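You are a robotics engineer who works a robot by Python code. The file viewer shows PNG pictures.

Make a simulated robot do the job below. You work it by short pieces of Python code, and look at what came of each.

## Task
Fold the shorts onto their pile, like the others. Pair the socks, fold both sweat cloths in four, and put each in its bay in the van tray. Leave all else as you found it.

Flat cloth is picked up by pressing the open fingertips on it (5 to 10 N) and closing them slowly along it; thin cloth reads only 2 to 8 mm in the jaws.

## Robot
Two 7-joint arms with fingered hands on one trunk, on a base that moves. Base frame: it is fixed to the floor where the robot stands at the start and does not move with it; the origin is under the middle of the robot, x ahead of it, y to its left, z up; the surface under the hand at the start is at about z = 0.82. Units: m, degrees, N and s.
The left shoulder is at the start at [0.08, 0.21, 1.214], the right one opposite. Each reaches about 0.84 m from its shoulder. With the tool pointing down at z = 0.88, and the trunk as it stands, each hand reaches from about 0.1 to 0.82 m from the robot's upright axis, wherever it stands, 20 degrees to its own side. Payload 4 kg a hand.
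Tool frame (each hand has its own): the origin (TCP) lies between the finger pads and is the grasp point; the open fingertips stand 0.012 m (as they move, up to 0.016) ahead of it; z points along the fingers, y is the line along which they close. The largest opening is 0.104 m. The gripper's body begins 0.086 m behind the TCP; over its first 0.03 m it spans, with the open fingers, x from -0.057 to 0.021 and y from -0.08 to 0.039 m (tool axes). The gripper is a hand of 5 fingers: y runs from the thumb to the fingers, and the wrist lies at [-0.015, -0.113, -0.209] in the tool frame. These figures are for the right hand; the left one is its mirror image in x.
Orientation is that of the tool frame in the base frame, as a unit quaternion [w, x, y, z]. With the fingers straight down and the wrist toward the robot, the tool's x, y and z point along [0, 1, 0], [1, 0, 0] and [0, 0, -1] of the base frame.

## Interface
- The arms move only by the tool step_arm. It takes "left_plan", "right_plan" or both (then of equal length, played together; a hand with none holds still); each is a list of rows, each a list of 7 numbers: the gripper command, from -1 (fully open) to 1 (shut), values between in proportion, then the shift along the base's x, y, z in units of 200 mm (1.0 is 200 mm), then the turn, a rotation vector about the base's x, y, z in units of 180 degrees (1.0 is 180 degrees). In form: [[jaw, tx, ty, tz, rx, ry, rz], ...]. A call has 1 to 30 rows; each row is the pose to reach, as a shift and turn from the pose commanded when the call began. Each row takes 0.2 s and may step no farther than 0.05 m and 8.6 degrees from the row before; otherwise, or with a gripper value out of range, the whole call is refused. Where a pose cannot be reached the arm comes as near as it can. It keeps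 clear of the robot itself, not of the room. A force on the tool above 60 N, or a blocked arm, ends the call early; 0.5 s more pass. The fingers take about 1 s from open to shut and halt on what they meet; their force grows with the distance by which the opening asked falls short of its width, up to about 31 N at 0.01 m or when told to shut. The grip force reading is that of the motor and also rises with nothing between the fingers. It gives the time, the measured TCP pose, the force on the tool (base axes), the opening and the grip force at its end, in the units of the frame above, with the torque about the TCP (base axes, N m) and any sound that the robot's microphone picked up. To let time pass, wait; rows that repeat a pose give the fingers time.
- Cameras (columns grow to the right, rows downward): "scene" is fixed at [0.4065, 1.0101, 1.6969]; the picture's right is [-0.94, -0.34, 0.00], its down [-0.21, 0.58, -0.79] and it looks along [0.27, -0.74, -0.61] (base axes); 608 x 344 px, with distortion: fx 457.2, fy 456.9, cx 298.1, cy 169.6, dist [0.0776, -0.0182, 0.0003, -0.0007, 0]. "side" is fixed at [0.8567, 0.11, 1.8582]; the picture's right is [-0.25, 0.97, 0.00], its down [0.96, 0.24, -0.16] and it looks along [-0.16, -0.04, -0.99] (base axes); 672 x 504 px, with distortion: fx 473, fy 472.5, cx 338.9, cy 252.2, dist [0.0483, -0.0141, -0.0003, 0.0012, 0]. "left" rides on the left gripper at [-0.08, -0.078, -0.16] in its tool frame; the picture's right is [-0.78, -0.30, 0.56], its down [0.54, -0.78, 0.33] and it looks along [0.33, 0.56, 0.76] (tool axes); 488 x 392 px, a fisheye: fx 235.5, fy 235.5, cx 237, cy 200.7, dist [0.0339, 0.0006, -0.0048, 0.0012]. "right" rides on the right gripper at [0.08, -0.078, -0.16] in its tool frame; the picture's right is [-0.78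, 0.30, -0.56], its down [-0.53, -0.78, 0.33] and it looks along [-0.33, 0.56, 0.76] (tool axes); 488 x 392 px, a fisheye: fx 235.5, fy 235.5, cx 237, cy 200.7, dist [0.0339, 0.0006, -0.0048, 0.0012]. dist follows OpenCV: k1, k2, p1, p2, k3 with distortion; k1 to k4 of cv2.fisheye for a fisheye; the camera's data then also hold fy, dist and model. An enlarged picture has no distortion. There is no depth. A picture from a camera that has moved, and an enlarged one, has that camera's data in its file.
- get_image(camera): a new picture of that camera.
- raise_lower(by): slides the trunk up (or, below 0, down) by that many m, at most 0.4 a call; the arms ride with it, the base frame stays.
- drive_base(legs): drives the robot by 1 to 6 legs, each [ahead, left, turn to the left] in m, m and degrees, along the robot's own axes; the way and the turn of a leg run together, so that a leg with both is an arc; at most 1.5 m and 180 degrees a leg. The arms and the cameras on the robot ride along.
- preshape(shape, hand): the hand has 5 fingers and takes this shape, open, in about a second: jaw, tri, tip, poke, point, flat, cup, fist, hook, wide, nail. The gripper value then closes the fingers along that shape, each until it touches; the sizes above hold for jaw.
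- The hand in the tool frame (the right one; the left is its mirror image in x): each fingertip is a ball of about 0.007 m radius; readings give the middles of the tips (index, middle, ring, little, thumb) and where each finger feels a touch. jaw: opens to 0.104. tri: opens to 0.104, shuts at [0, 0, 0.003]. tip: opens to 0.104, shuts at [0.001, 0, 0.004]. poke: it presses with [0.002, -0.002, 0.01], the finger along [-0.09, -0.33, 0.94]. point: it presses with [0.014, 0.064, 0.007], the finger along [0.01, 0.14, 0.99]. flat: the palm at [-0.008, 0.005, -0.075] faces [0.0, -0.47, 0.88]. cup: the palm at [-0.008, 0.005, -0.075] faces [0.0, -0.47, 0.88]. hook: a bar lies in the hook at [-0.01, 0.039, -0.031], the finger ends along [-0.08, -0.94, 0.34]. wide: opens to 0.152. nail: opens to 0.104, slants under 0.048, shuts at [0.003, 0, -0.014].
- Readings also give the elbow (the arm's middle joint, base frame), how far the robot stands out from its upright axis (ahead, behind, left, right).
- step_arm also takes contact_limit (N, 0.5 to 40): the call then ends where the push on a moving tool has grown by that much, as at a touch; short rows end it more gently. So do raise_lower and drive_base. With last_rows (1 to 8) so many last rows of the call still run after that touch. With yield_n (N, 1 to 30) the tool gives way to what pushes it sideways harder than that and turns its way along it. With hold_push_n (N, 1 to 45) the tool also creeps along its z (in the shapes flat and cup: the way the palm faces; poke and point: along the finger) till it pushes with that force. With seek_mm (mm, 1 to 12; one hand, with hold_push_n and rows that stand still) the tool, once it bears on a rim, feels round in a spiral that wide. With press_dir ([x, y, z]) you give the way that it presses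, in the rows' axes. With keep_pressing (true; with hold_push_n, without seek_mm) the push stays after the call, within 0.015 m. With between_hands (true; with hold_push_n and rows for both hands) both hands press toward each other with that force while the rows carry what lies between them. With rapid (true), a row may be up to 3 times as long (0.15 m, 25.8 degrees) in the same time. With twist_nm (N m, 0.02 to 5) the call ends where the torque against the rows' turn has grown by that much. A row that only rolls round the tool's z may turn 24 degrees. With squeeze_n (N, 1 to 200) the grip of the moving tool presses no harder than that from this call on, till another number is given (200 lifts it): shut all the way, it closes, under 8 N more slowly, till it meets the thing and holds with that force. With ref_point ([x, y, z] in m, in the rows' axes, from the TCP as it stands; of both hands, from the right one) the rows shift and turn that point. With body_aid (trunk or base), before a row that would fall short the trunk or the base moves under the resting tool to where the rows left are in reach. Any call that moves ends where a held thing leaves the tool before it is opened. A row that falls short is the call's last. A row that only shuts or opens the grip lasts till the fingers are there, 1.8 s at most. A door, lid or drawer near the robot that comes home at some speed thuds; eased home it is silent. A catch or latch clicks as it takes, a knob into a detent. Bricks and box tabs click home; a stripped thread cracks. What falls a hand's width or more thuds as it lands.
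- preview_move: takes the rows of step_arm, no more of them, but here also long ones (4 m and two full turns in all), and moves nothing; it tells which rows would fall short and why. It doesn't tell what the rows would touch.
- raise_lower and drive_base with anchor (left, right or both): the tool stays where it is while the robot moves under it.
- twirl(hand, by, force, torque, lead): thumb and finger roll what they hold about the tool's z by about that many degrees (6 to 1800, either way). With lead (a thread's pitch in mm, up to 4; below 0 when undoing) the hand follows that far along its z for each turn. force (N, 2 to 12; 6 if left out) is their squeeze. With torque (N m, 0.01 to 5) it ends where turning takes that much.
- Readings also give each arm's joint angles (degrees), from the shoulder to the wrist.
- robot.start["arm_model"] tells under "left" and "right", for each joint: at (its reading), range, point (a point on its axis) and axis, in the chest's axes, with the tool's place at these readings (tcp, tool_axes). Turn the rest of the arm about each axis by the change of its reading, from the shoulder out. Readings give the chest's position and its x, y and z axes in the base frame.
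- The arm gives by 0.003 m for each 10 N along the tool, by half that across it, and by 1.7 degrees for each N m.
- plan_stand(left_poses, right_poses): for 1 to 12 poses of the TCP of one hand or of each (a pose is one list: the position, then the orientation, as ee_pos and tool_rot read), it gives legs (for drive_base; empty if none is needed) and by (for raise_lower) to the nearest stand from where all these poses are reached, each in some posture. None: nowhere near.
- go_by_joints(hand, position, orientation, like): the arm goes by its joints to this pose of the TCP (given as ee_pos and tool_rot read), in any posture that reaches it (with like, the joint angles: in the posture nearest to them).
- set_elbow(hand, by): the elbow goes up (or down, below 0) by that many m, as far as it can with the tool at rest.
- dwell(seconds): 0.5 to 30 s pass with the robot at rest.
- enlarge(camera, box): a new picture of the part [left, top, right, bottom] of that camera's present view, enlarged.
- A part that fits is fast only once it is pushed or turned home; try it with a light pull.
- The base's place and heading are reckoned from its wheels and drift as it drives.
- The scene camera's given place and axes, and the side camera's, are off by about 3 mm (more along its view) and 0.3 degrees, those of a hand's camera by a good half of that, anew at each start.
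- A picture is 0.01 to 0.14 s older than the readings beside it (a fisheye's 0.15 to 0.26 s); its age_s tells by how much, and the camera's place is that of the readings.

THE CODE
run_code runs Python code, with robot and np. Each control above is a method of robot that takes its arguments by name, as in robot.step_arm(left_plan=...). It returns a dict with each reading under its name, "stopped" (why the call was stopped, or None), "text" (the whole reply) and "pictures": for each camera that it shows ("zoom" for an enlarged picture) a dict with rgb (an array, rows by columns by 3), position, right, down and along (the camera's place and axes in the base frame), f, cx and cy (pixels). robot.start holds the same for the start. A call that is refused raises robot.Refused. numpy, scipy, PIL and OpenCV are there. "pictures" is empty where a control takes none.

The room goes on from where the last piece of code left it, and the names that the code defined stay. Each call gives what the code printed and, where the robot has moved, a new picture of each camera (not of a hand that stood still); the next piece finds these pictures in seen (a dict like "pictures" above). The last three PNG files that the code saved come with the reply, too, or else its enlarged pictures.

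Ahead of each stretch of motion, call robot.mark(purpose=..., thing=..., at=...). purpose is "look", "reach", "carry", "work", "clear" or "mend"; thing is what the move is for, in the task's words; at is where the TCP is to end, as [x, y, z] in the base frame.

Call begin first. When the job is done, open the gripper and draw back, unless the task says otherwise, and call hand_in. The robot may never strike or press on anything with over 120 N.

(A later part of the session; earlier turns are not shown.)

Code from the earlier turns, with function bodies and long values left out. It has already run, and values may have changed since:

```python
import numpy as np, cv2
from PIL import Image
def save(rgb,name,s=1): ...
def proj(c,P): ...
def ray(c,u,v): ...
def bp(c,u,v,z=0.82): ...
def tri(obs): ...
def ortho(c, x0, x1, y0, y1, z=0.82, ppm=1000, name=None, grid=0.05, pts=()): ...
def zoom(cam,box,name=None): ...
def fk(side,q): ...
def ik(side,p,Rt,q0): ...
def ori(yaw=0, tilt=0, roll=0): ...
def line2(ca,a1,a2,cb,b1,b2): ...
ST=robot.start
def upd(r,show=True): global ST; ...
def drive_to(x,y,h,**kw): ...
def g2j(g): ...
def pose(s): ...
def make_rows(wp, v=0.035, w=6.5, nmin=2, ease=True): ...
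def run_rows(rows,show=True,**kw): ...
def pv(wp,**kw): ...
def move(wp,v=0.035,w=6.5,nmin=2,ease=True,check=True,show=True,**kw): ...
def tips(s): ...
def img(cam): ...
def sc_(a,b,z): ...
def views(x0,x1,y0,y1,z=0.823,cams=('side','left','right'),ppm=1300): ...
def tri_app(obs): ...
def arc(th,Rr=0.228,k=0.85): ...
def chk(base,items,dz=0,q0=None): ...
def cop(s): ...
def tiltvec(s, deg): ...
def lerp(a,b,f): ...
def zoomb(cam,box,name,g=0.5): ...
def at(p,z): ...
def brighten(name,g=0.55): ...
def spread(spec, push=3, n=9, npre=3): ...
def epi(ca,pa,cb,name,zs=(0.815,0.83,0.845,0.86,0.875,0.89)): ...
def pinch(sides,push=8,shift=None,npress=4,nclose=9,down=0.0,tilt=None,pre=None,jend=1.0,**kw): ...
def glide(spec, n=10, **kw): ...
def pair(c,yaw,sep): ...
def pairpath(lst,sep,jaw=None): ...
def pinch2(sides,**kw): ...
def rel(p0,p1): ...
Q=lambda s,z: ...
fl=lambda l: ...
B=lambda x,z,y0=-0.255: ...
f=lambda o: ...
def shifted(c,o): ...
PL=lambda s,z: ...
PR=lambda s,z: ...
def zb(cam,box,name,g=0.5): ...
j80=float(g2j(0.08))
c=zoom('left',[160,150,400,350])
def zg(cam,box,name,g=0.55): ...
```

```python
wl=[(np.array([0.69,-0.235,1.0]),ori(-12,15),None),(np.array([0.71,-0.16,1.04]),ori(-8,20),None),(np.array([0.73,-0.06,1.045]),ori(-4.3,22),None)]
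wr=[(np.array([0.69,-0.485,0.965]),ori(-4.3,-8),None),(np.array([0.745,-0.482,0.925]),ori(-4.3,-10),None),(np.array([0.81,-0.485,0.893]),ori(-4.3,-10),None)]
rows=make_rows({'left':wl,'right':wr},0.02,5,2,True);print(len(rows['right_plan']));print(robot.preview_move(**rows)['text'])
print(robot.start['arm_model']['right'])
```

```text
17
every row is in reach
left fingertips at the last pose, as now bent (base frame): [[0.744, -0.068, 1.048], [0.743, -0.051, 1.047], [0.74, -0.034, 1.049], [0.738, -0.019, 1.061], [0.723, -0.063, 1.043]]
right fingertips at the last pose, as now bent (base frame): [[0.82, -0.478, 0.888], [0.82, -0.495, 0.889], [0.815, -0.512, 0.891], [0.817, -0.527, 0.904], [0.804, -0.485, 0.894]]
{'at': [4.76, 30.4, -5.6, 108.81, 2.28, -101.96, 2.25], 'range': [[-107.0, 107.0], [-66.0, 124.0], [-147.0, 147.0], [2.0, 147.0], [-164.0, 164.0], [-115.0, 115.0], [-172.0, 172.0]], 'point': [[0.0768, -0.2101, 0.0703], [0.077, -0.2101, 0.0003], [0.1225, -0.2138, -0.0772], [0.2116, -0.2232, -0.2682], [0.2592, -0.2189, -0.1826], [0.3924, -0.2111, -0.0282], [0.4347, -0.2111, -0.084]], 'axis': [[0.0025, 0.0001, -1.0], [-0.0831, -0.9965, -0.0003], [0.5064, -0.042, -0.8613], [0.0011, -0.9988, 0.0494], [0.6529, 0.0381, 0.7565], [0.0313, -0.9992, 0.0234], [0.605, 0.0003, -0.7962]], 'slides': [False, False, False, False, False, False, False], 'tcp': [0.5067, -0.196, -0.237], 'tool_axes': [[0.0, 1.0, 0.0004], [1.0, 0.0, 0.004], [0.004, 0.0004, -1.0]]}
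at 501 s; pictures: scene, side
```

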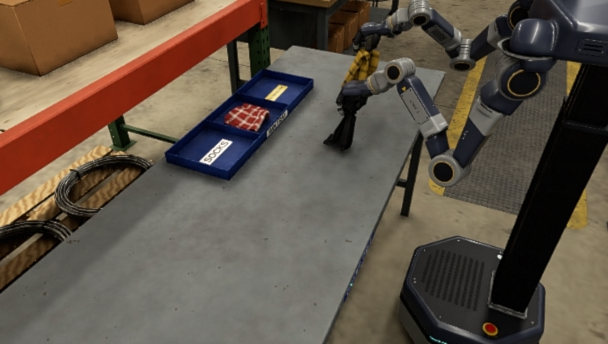

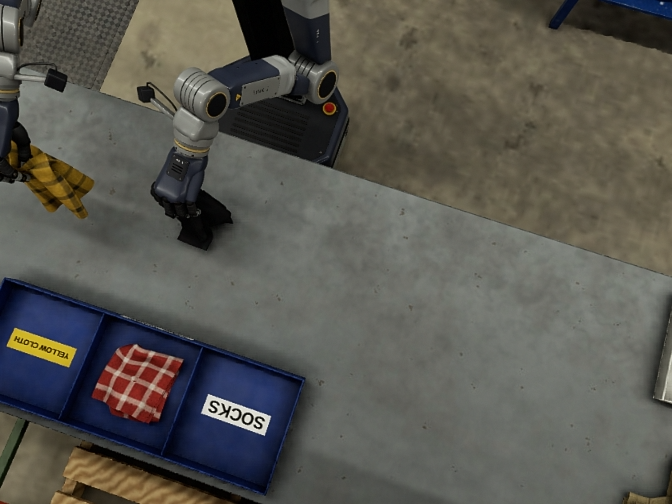

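```python
robot.mark(purpose='carry',thing='yellow sweat cloth and socks',at=[0.81,-0.466,0.893])
wr=[(np.array([0.68,-0.465,0.965]),ori(-4.3,-8),None),(np.array([0.74,-0.462,0.925]),ori(-4.3,-10),None),(np.array([0.81,-0.466,0.893]),ori(-4.3,-10),None)]
move({'left':wl,'right':wr},v=0.016,w=4)
def zat(cam,P,h,name,g=1.0,asp=1.25):
    c=img(cam);uv=proj(c,[P])[0];H,W=c['rgb'].shape[:2]
    b=[int(max(0,uv[0]-h*asp)),int(max(0,uv[1]-h)),int(min(W,uv[0]+h*asp)),int(min(H,uv[1]+h))]
    return zg(cam,b,name,g)
P=[0.76,-0.465,0.85]
zat('scene',P,35,'z1.png');zat('right',P,100,'z2.png');zat('side',P,55,'z3.png')
```

```text
left [ 0.7296 -0.0596  1.0471] F [-0.5, 0.7, -0.9] gap 0.0114 grip 15.2 elb [ 0.372 -0.024  0.95 ] q [ 31.  34. -18. 111.  19. -82.  -2.]
right [ 0.8091 -0.4653  0.894 ] F [-0.3, 0.2, 1.0] gap 0.008 grip 14.5 elb [ 0.458 -0.589  1.063] q [  9.  63. -48.  49.  30. -74.  26.]
t 505.9 base [0.1439, -0.2947, -4.8] chest z 1.2123 stopped None
at 506 s; pictures: scene, right, left, side, z1.png, z2.png, z3.png
```

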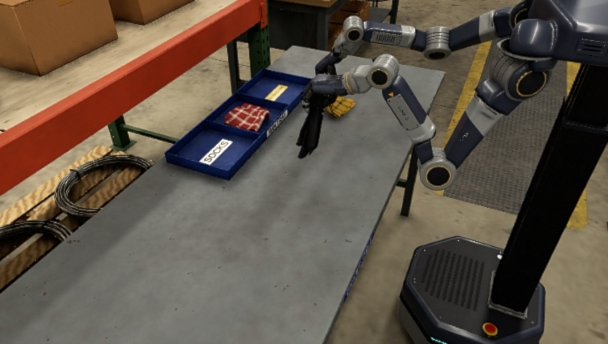

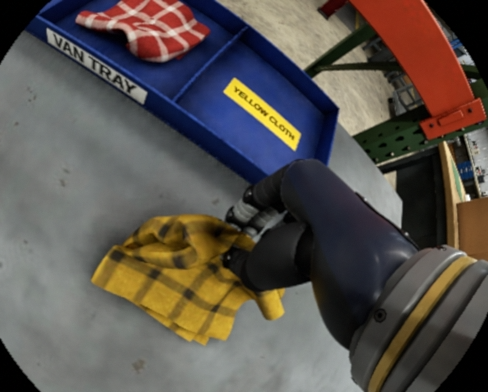

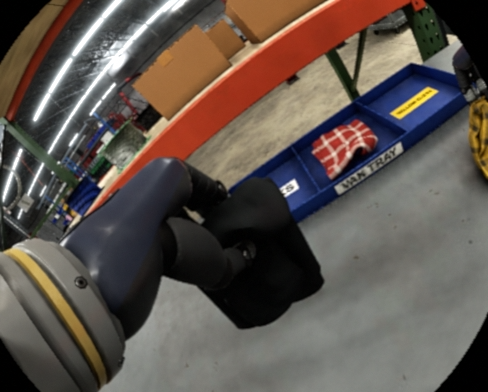

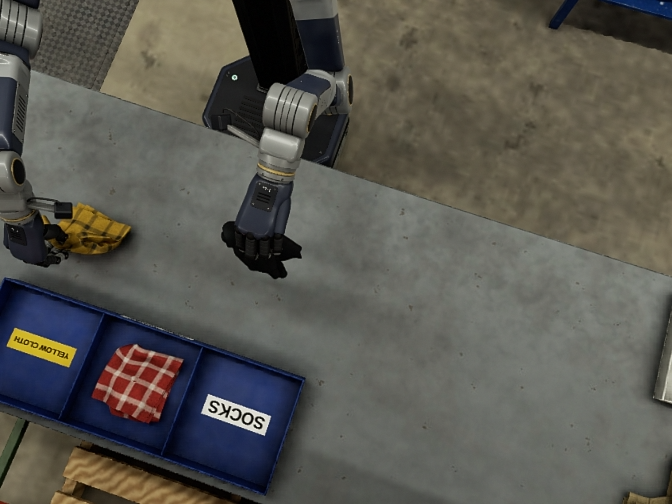

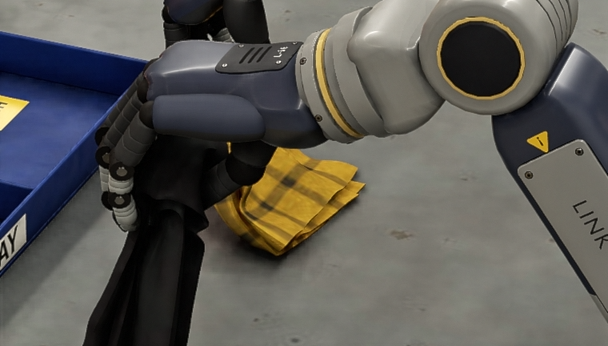

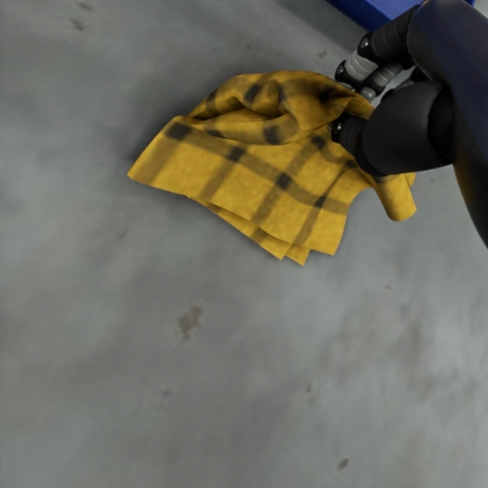

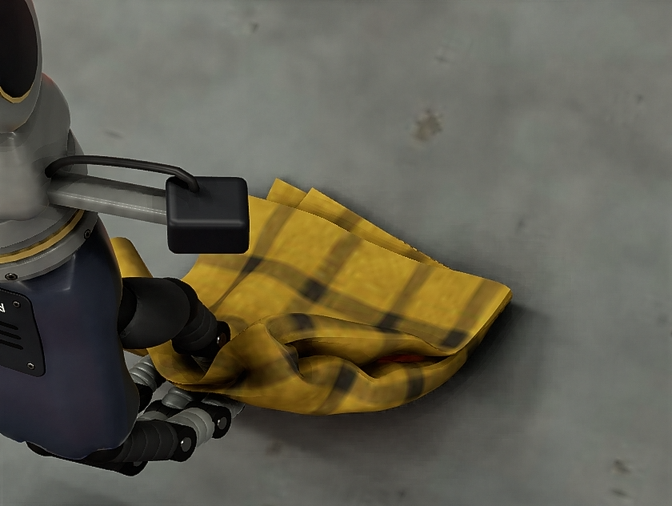

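```python
V=views(0.65,1.20,-0.68,-0.10,z=0.851,cams=('side','right','left'),ppm=1200)
```

```text
at 507 s; pictures: o1.png, o2.png, o3.png
```

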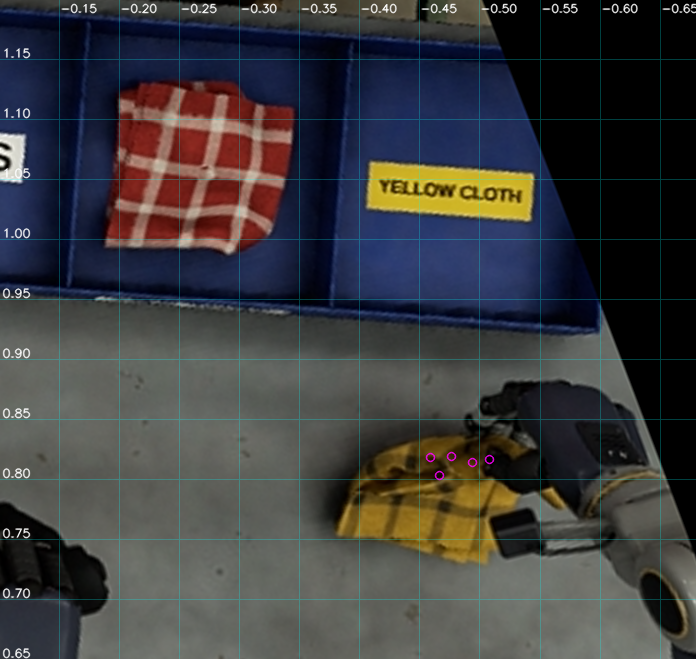

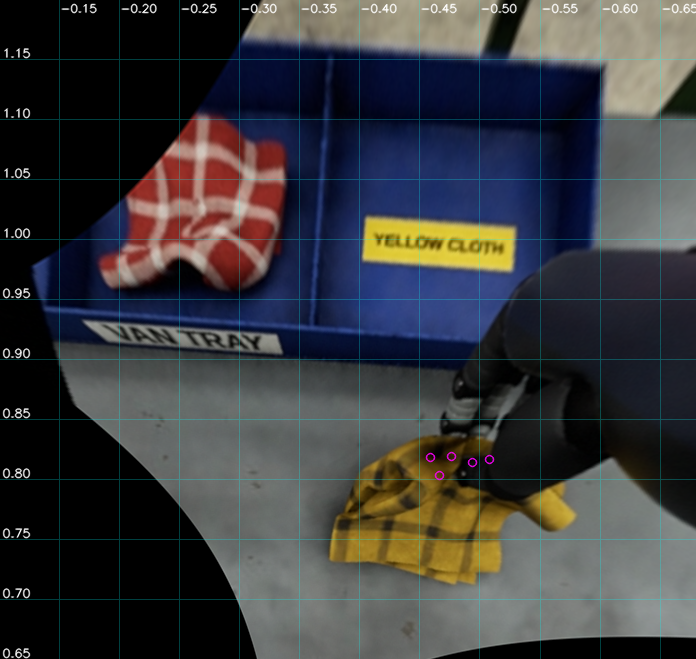

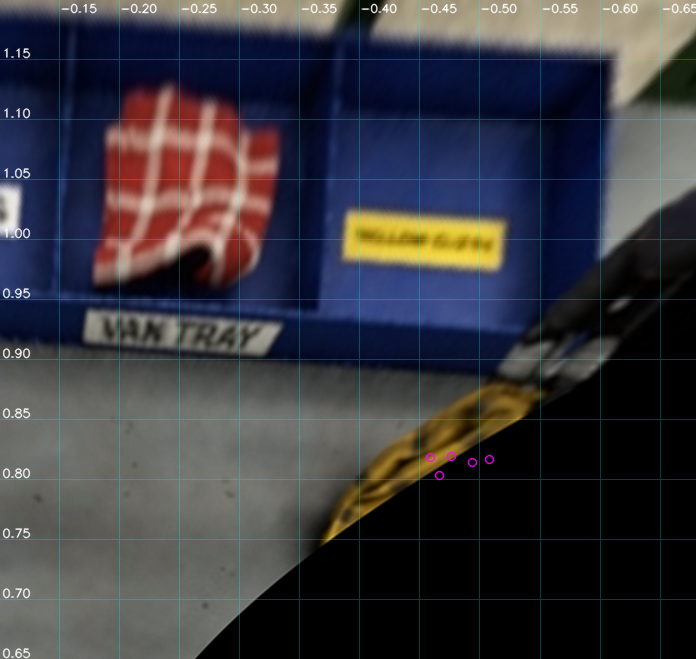

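```python
robot.mark(purpose='carry',thing='yellow sweat cloth',at=[1.06,-0.485,0.893])
upd(robot.drive_base(legs=[[0.255,0.002,0.0]],contact_limit=10))
p,R=pose('right');P=[p[0]-0.04,p[1],0.85]
zat('scene',P,35,'z1.png');zat('right',P,100,'z2.png')
c=img('right');ortho(c,0.85,1.20,-0.68,-0.30,z=0.851,name='o3.png',ppm=1500,pts=tips('right'))
```

```text
left [ 0.9861 -0.0794  1.0445] F [0.3, -0.2, -0.6] gap 0.0114 grip 15.4 elb [ 0.63  -0.042  0.952] q [ 31.  34. -18. 111.  19. -82.  -2.]
right [ 1.0676 -0.4833  0.8943] F [0.2, 0.8, -0.5] gap 0.008 grip 14.9 elb [ 0.714 -0.608  1.062] q [  9.  63. -48.  49.  30. -74.  26.]
t 512.3 base [0.4016, -0.3183, -4.7] chest z 1.2107 stopped None
at 513 s; pictures: scene, right, left, side, z1.png, z2.png, o3.png
```

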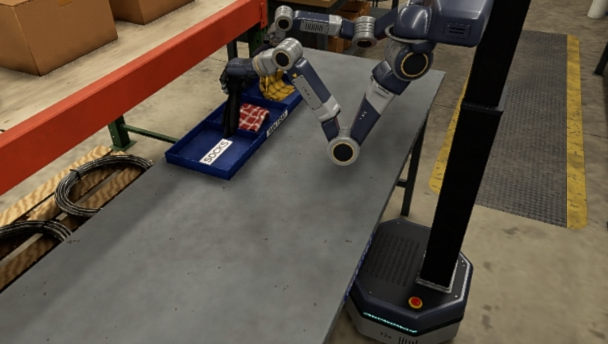

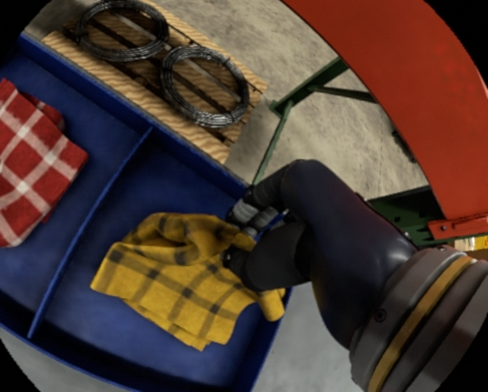

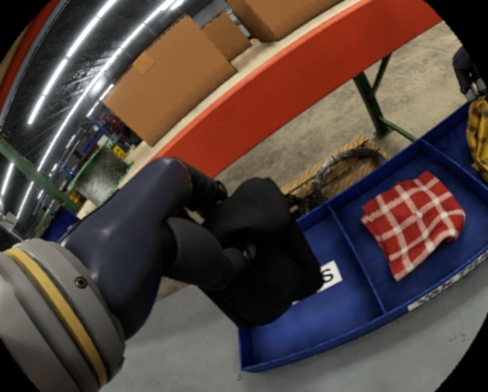

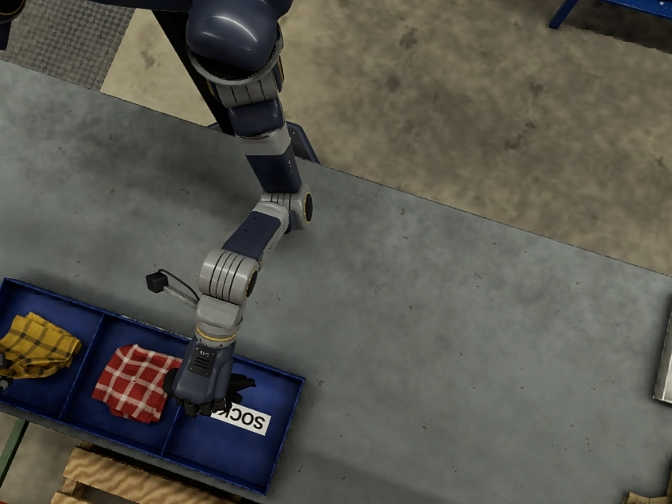

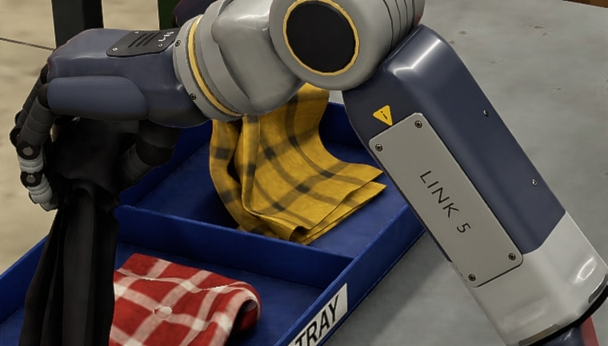

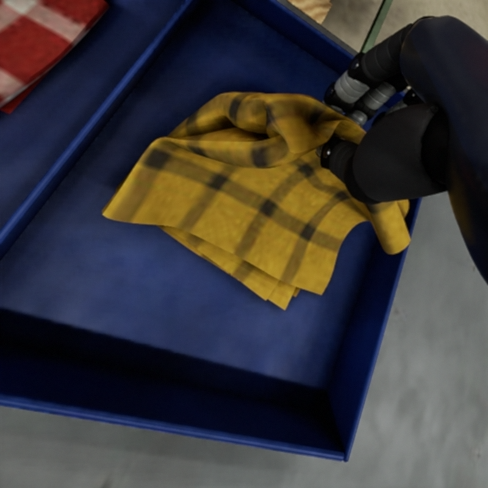

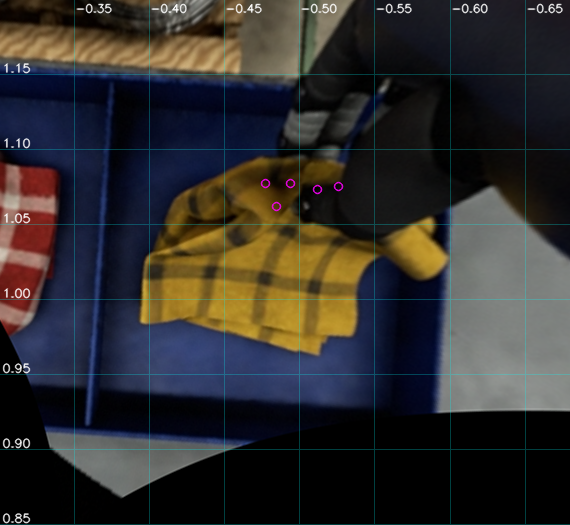

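```python
robot.mark(purpose='carry',thing='yellow sweat cloth',at=[1.092,-0.483,0.846])
wp={'right':[(np.array([1.085,-0.482,0.868]),ori(-4.3,-10),None),(np.array([1.092,-0.482,0.846]),ori(-4.3,-10),None)]}
move(wp,v=0.012)
print(tips('right'))
p,R=pose('right');P=[p[0]-0.04,p[1],0.84]
zat('scene',P,30,'z1.png');zat('right',P,100,'z2.png');zat('side',P,55,'z3.png')
```

```text
left [ 0.9865 -0.0795  1.045 ] F [0.4, 0.1, -0.9] gap 0.0112 grip 15.3 elb [ 0.63  -0.042  0.952] q [ 31.  34. -18. 111.  19. -82.  -2.]
right [ 1.0916 -0.4804  0.8478] F [-2.8, -0.5, 3.7] gap 0.0081 grip 15.1 elb [ 0.726 -0.583  1.065] q [  4.  64. -46.  33.  31. -62.  22.]
t 514.7 base [0.4015, -0.3183, -4.7] chest z 1.2109 stopped None
[[ 1.10187155 -0.47411725  0.84332538]
 [ 1.10121143 -0.4911121   0.84247727]
 [ 1.09671726 -0.50904162  0.84580966]
 [ 1.09962382 -0.52291881  0.85809849]
 [ 1.08636954 -0.48111987  0.84664065]]
at 515 s; pictures: scene, right, side, z1.png, z2.png, z3.png
```

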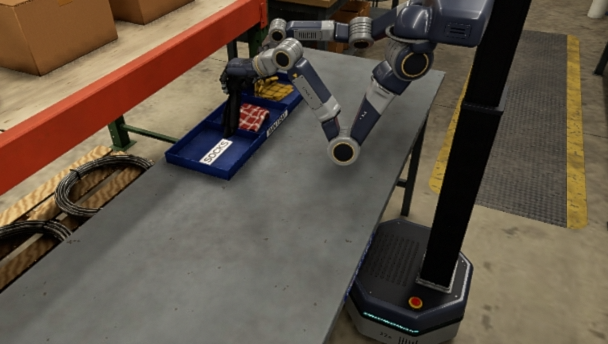

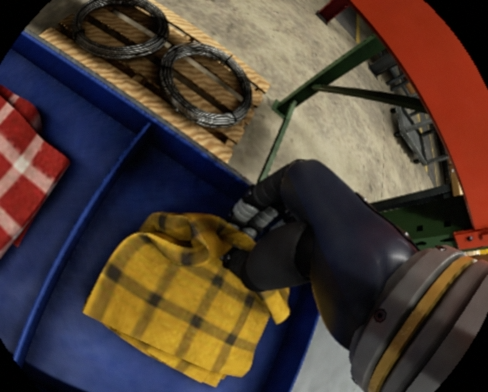

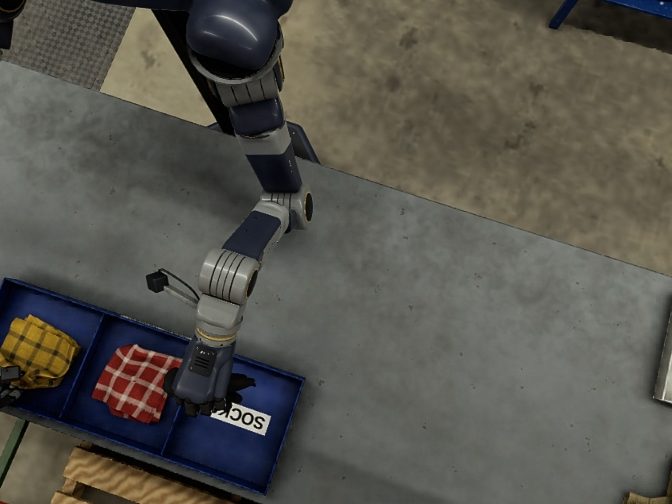

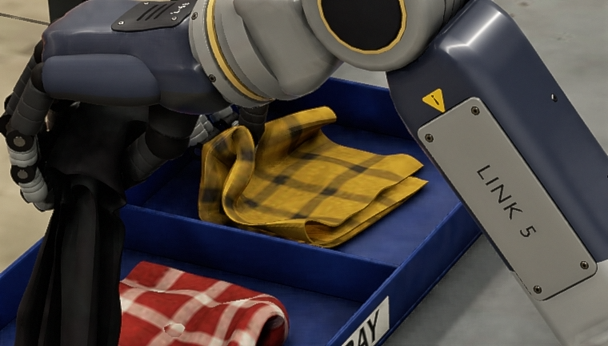

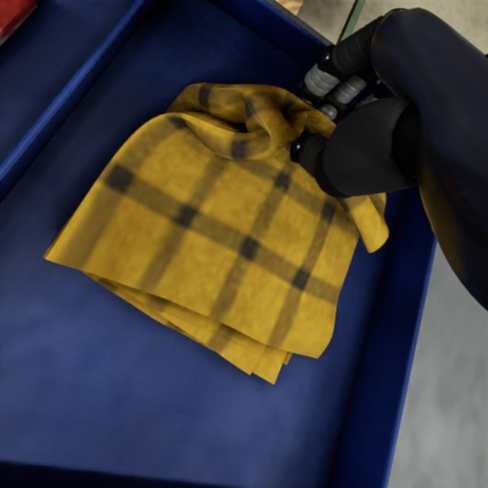

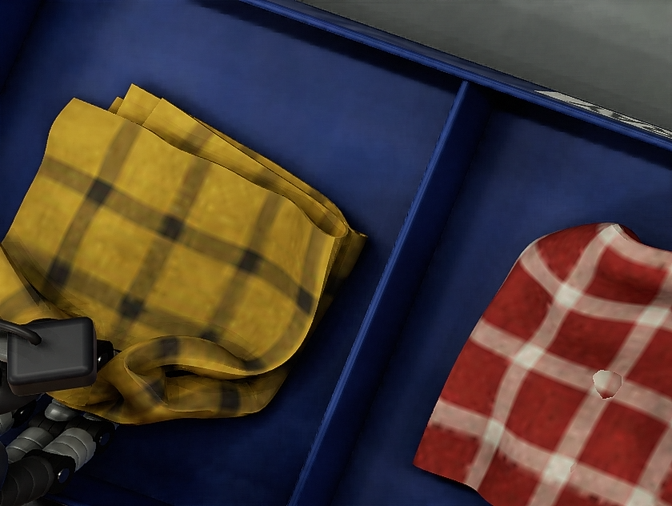

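```python
robot.mark(purpose='clear',thing='yellow sweat cloth',at=[1.08,-0.481,0.862])
move({'right':[(np.array([1.088,-0.481,0.853]),ori(-4.3,-7),float(g2j(0.008))),(np.array([1.082,-0.481,0.862]),ori(-4.3,0),float(g2j(0.04)))]},v=0.004,w=2.5)
print(tips('right'))
p,R=pose('right');P=[p[0]-0.03,p[1],0.84]
zat('scene',P,30,'z1.png');zat('right',P,100,'z2.png');zat('side',P,55,'z3.png')
```

```text
left [ 0.9865 -0.0795  1.045 ] F [-0.7, -0.3, 0.0] gap 0.0112 grip 15.1 elb [ 0.63  -0.042  0.952] q [ 31.  34. -18. 111.  19. -82.  -2.]
right [ 1.0804 -0.4832  0.8602] F [0.1, 0.7, -0.2] gap 0.0362 grip 0.0 elb [ 0.694 -0.612  1.031] q [ 11.  56. -50.  53.  22. -62.  30.]
t 516.6 base [0.4015, -0.3183, -4.7] chest z 1.2103 stopped None
[[ 1.10738512 -0.48011367  0.85624803]
 [ 1.1060102  -0.49705834  0.8559522 ]
 [ 1.10676985 -0.5125581   0.85924467]
 [ 1.10706434 -0.52701791  0.87284016]
 [ 1.05225114 -0.48128642  0.85795952]]
at 517 s; pictures: scene, right, side, z1.png, z2.png, z3.png
```

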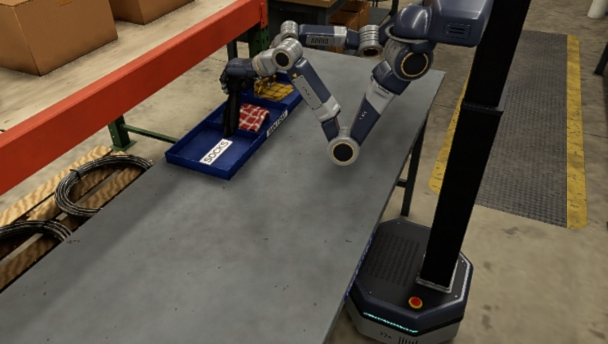

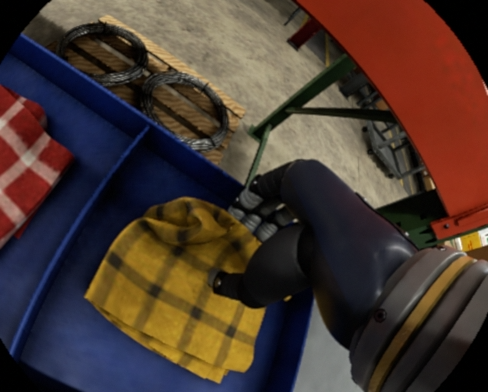

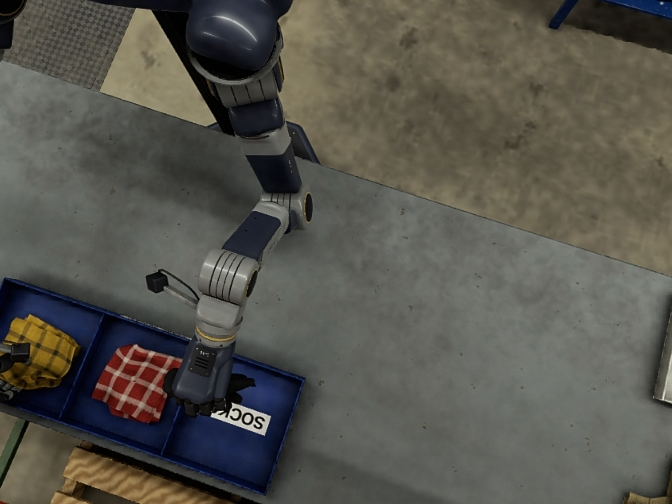

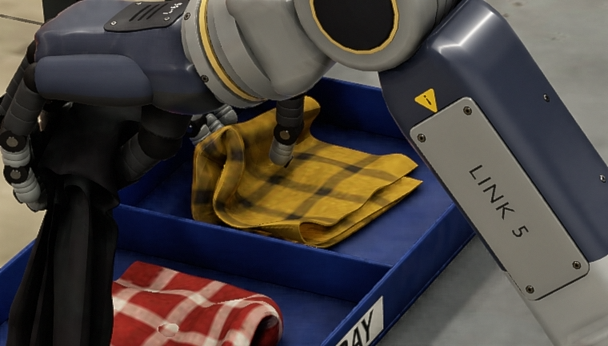

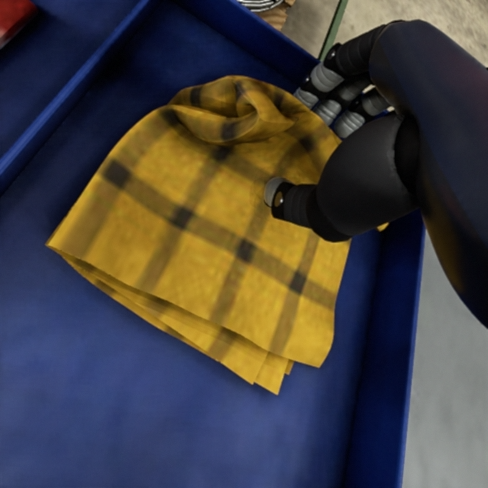

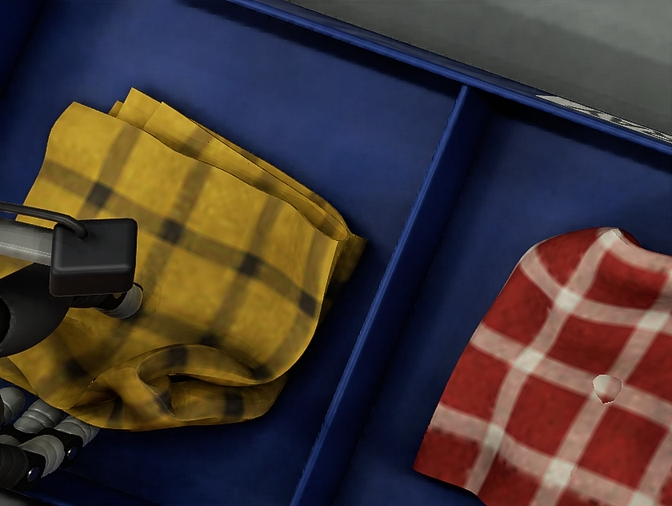

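```python
p,R=pose('right');P=[p[0]-0.0,p[1]+0.03,0.85]
a=zat('scene',P,20,'z1.png');b=zat('right',P,50,'z2.png');c=zat('left',P,30,'z3.png')
```

```text
at 517 s; pictures: z1.png, z2.png, z3.png
```

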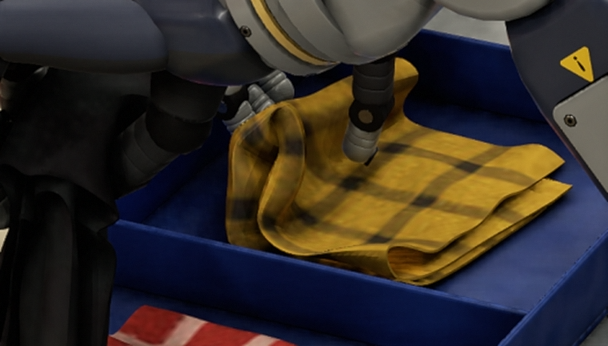

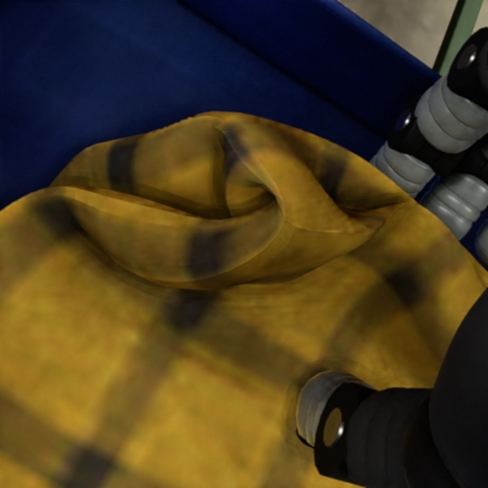

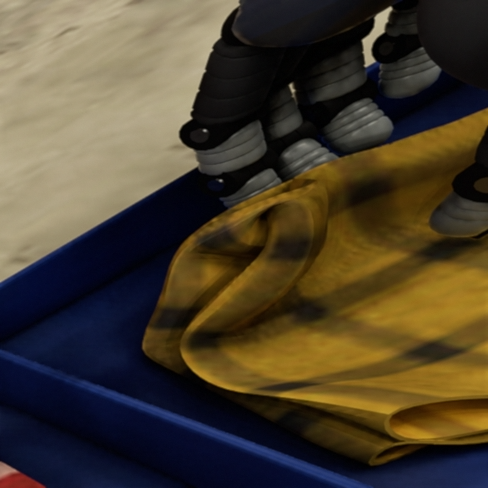

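```python
for n,o in dict(stripe=[(b,207,255),(c,290,247)],apex=[(b,275,200),(c,275,205)],s2=[(b,58,212),(c,203,338)],low=[(b,122,165),(c,172,318)],st3=[(b,188,308),(c,310,312)]).items():
    P,e=tri(o);print(n,np.round(P,3),np.round(e,4))
```

```text
stripe [ 1.063 -0.436  0.877] [0.002 0.002]
apex [ 1.073 -0.44   0.89 ] [0.0018 0.0018]
s2 [ 1.067 -0.412  0.85 ] [0.0014 0.0014]
low [ 1.083 -0.419  0.849] [0.002 0.002]
st3 [ 1.065 -0.448  0.834] [0.0013 0.0013]
at 517 s; pictures: none, as the robot has not moved
```

```python
def th(P,yaw,tilt):
    R=ori(yaw,tilt);t=np.array(ST['right_fingertips'])[4]
    return (np.array(P)-R@t,R,None)
robot.mark(purpose='work',thing='yellow sweat cloth',at=[1.135,-0.435,0.86])
wp={'right':[th([1.044,-0.462,0.871],-4.3,14),th([1.08,-0.443,0.872],-4.3,20),th([1.108,-0.432,0.858],-4.3,25),th([1.112,-0.43,0.845],-4.3,25)]}
move(wp,v=0.010,w=4)
print(tips('right'))
P=[1.07,-0.46,0.84]
a=zat('scene',P,25,'z1.png');b=zat('right',P,100,'z2.png');c=zat('left',P,45,'z3.png')
```

```text
left [ 0.9865 -0.0792  1.0449] F [-0.6, -0.1, 0.2] gap 0.0111 grip 14.7 elb [ 0.631 -0.041  0.953] q [ 31.  33. -18. 111.  19. -82.  -2.]
right [ 1.1373 -0.4289  0.8588] F [0.2, -0.7, -0.1] gap 0.0363 grip 0.1 elb [ 0.683 -0.582  1.007] q [  4.  50. -52.  48. -11. -38.  58.]
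t 519.7 base [0.4015, -0.3183, -4.7] chest z 1.2117 stopped None
[[ 1.16340469 -0.42579685  0.86669021]
 [ 1.16214065 -0.44274947  0.86635738]
 [ 1.16128193 -0.45813304  0.87013475]
 [ 1.15560088 -0.47215366  0.88298612]
 [ 1.1128386  -0.42720793  0.84466435]]
at 520 s; pictures: scene, right, side, z1.png, z2.png, z3.png
```

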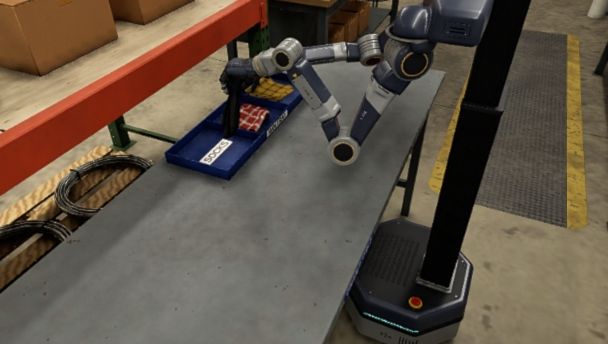

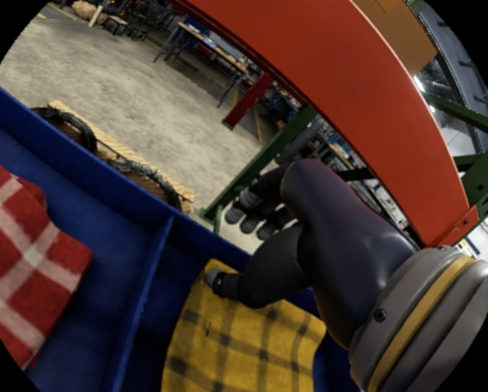

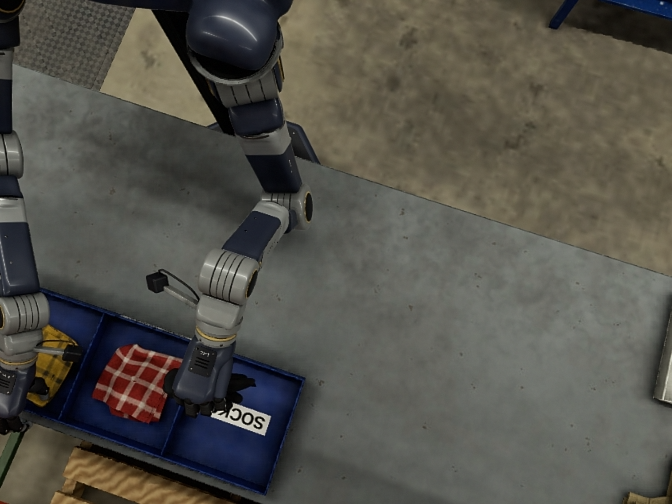

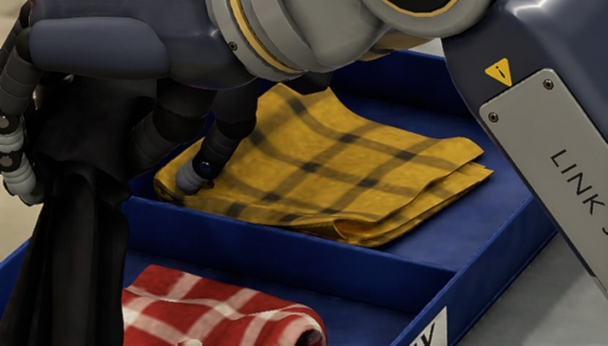

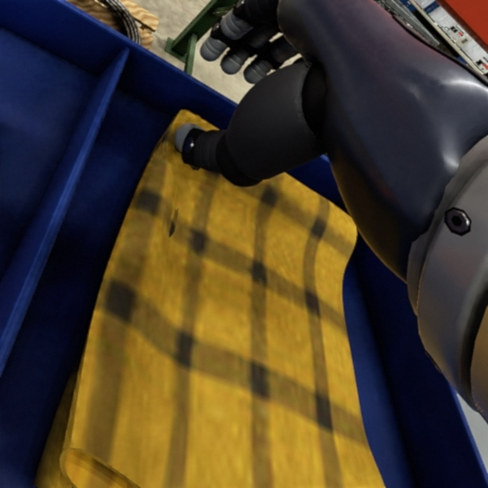

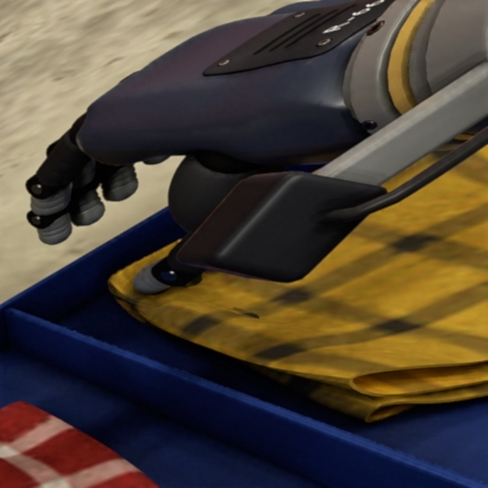

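```python
robot.mark(purpose='clear',thing='yellow sweat cloth',at=[1.03,-0.53,0.95])
move({'right':[(np.array([1.13,-0.432,0.89]),ori(-4.3,24),None),(np.array([1.03,-0.53,0.95]),ori(-4.3,18),None)]},v=0.03)
a=zat('scene',[1.0,-0.1,0.93],50,'z1.png',0.6);b=zat('side',[1.02,-0.08,0.9],65,'z2.png',0.6)
c=img('left');ortho(c,0.88,1.22,-0.42,0.12,z=0.851,name='o3.png',ppm=1300,pts=tips('left'))
```

```text
left [ 0.9863 -0.0798  1.0452] F [0.7, -0.6, -0.3] gap 0.0111 grip 15.4 elb [ 0.63  -0.041  0.949] q [ 31.  34. -18. 110.  19. -82.  -2.]
right [ 1.0303 -0.5328  0.9526] F [0.6, 0.3, 0.1] gap 0.0363 grip 0.2 elb [ 0.616 -0.668  0.986] q [ 32.  44. -55.  89.  10. -64.  31.]
t 521.7 base [0.4015, -0.3183, -4.7] chest z 1.2106 stopped None
at 522 s; pictures: scene, right, side, z1.png, z2.png, o3.png
```

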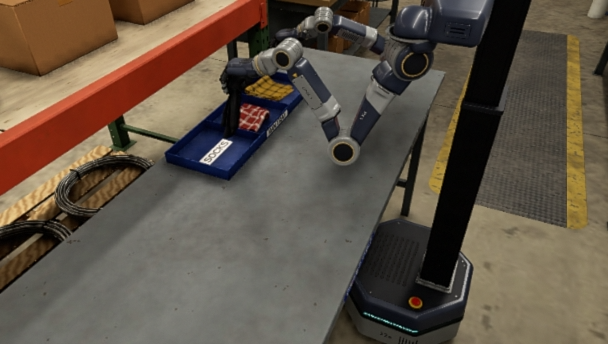

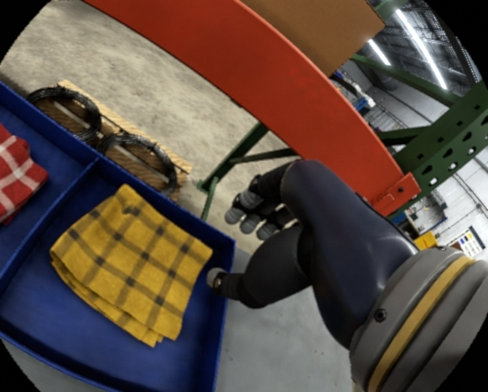

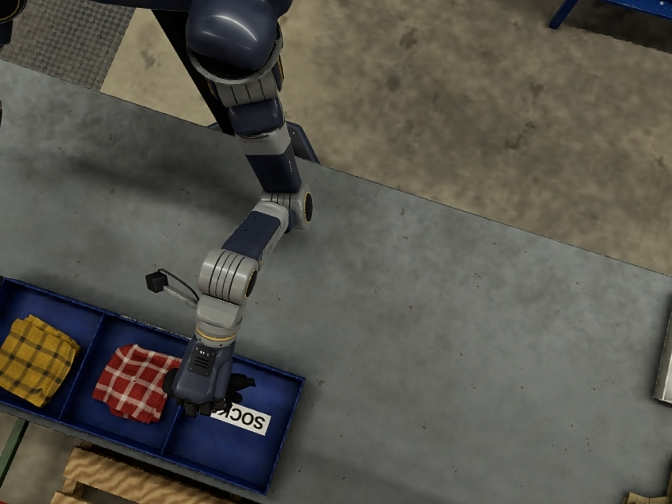

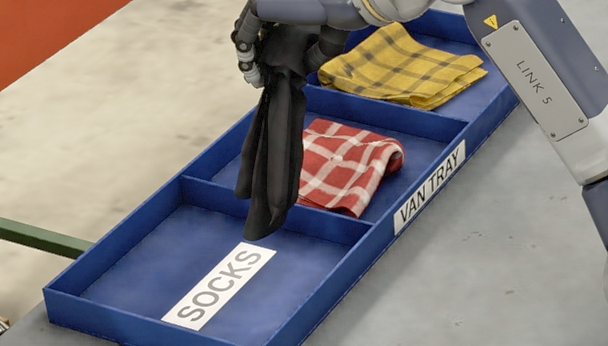

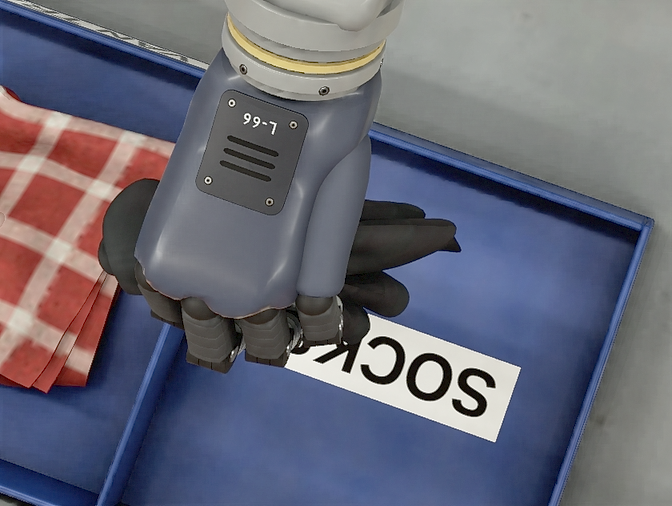

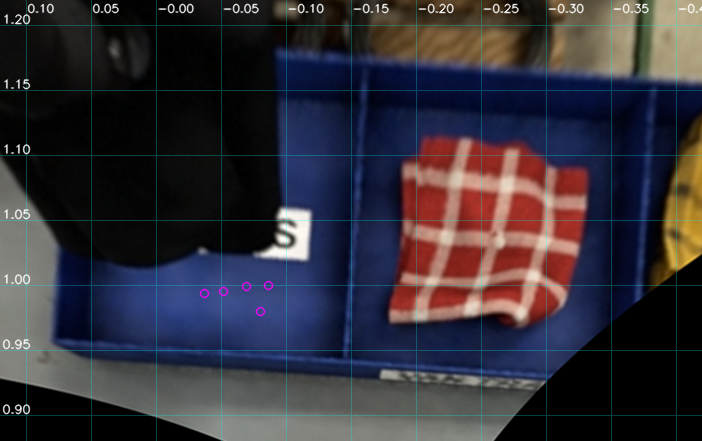

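```python
robot.mark(purpose='carry',thing='socks',at=[1.01,-0.072,0.858])
wp={'left':[(np.array([1.10,-0.04,1.025]),ori(6,25),None),(np.array([1.113,-0.036,0.985]),ori(8,27),None),(np.array([1.095,-0.043,0.945]),ori(8,27),None),(np.array([1.055,-0.056,0.90]),ori(8,26),None),(np.array([1.015,-0.07,0.865]),ori(8,24),None)]}
move(wp,v=0.018)
a=zat('scene',[1.05,-0.05,0.86],40,'z1.png',0.6);b=zat('side',[1.05,-0.05,0.85],65,'z2.png',0.6);c=zat('left',[1.05,-0.05,0.84],110,'z3.png',0.6)
```

```text
left [ 1.0142 -0.0693  0.8655] F [-0.5, 0.1, -0.4] gap 0.0113 grip 15.3 elb [ 0.54  -0.088  0.912] q [ 26.  12. -18.  93.  -3. -44.   8.]
right [ 1.0308 -0.5327  0.9524] F [0.0, -0.9, -0.5] gap 0.0363 grip 0.1 elb [ 0.616 -0.662  0.987] q [ 32.  44. -55.  89.  10. -65.  31.]
t 526.2 base [0.4015, -0.3183, -4.7] chest z 1.2106 stopped None
at 526 s; pictures: scene, left, side, z1.png, z2.png, z3.png
```

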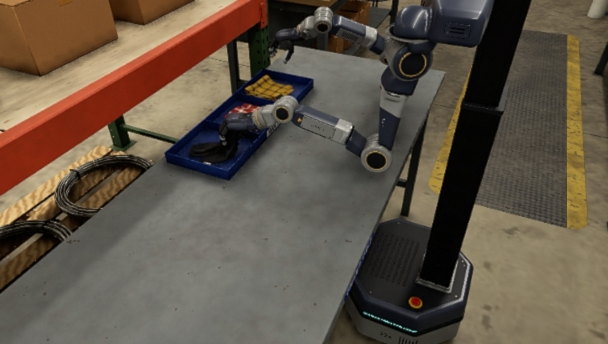

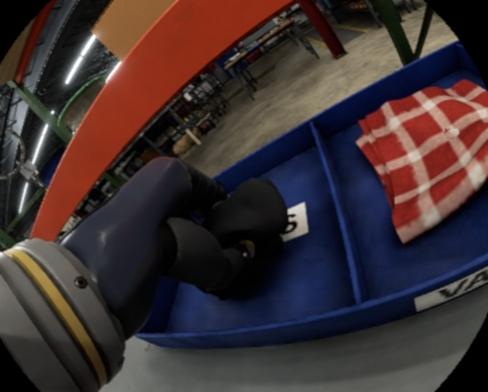

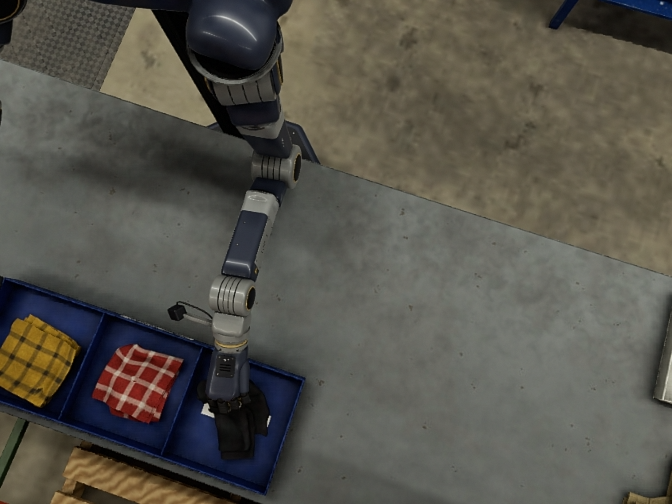

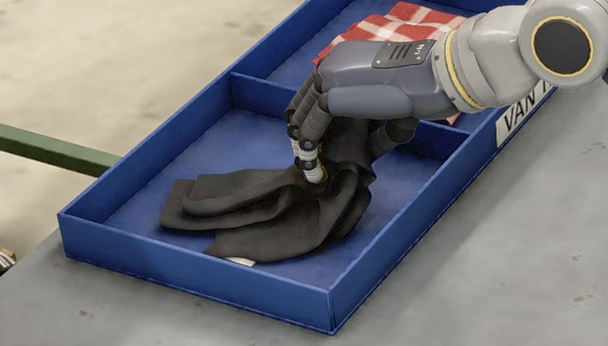

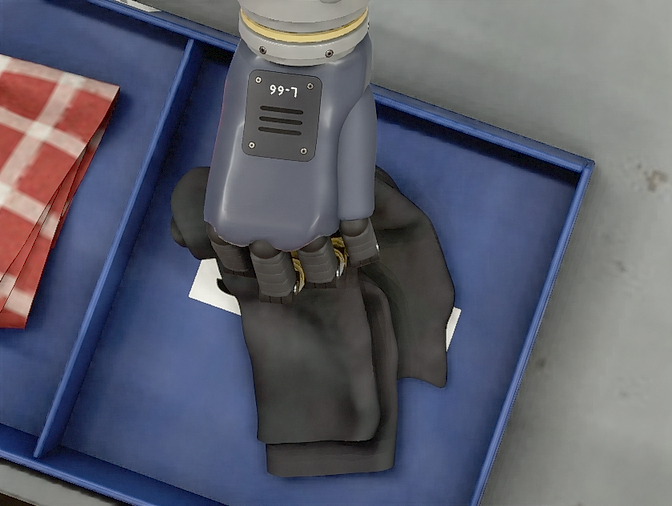

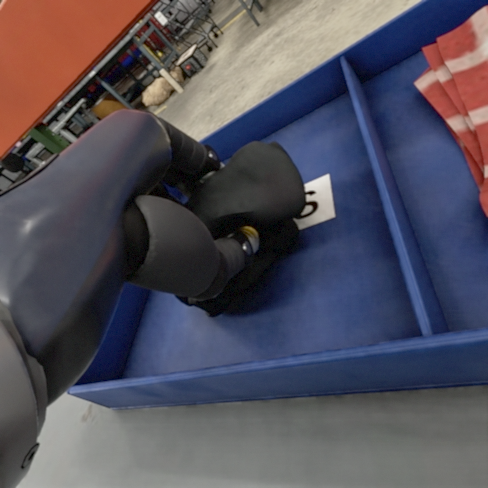

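```python
robot.mark(purpose='clear',thing='socks',at=[1.01,-0.08,0.93])
move({'left':[(np.array([1.012,-0.07,0.853]),ori(8,18),None)]},v=0.008,show=False)
move({'left':[(np.array([1.010,-0.07,0.856]),ori(8,16),float(g2j(0.03))),(np.array([1.008,-0.07,0.862]),ori(8,14),float(g2j(0.055))),(np.array([1.01,-0.075,0.93]),ori(4,14),float(g2j(0.055)))]},v=0.012)
a=zat('scene',[1.05,-0.1,0.86],45,'z1.png',0.6);b=zat('side',[1.05,-0.05,0.85],65,'z2.png',0.6);c=zat('left',[1.05,-0.1,0.84],120,'z3.png',0.6)
```

```text
left [ 1.0113 -0.0749  0.9311] F [0.2, -0.1, -0.4] gap 0.0552 grip 0.1 elb [ 0.6   -0.064  0.933] q [ 27.  26. -19.  98.   6. -71.   4.]
right [ 1.0308 -0.5326  0.9524] F [-0.6, 0.9, 0.5] gap 0.0363 grip 0.1 elb [ 0.616 -0.662  0.987] q [ 32.  44. -55.  89.  10. -65.  31.]
t 530.3 base [0.4015, -0.3183, -4.7] chest z 1.2109 stopped None
at 530 s; pictures: scene, left, side, z1.png, z2.png, z3.png
```

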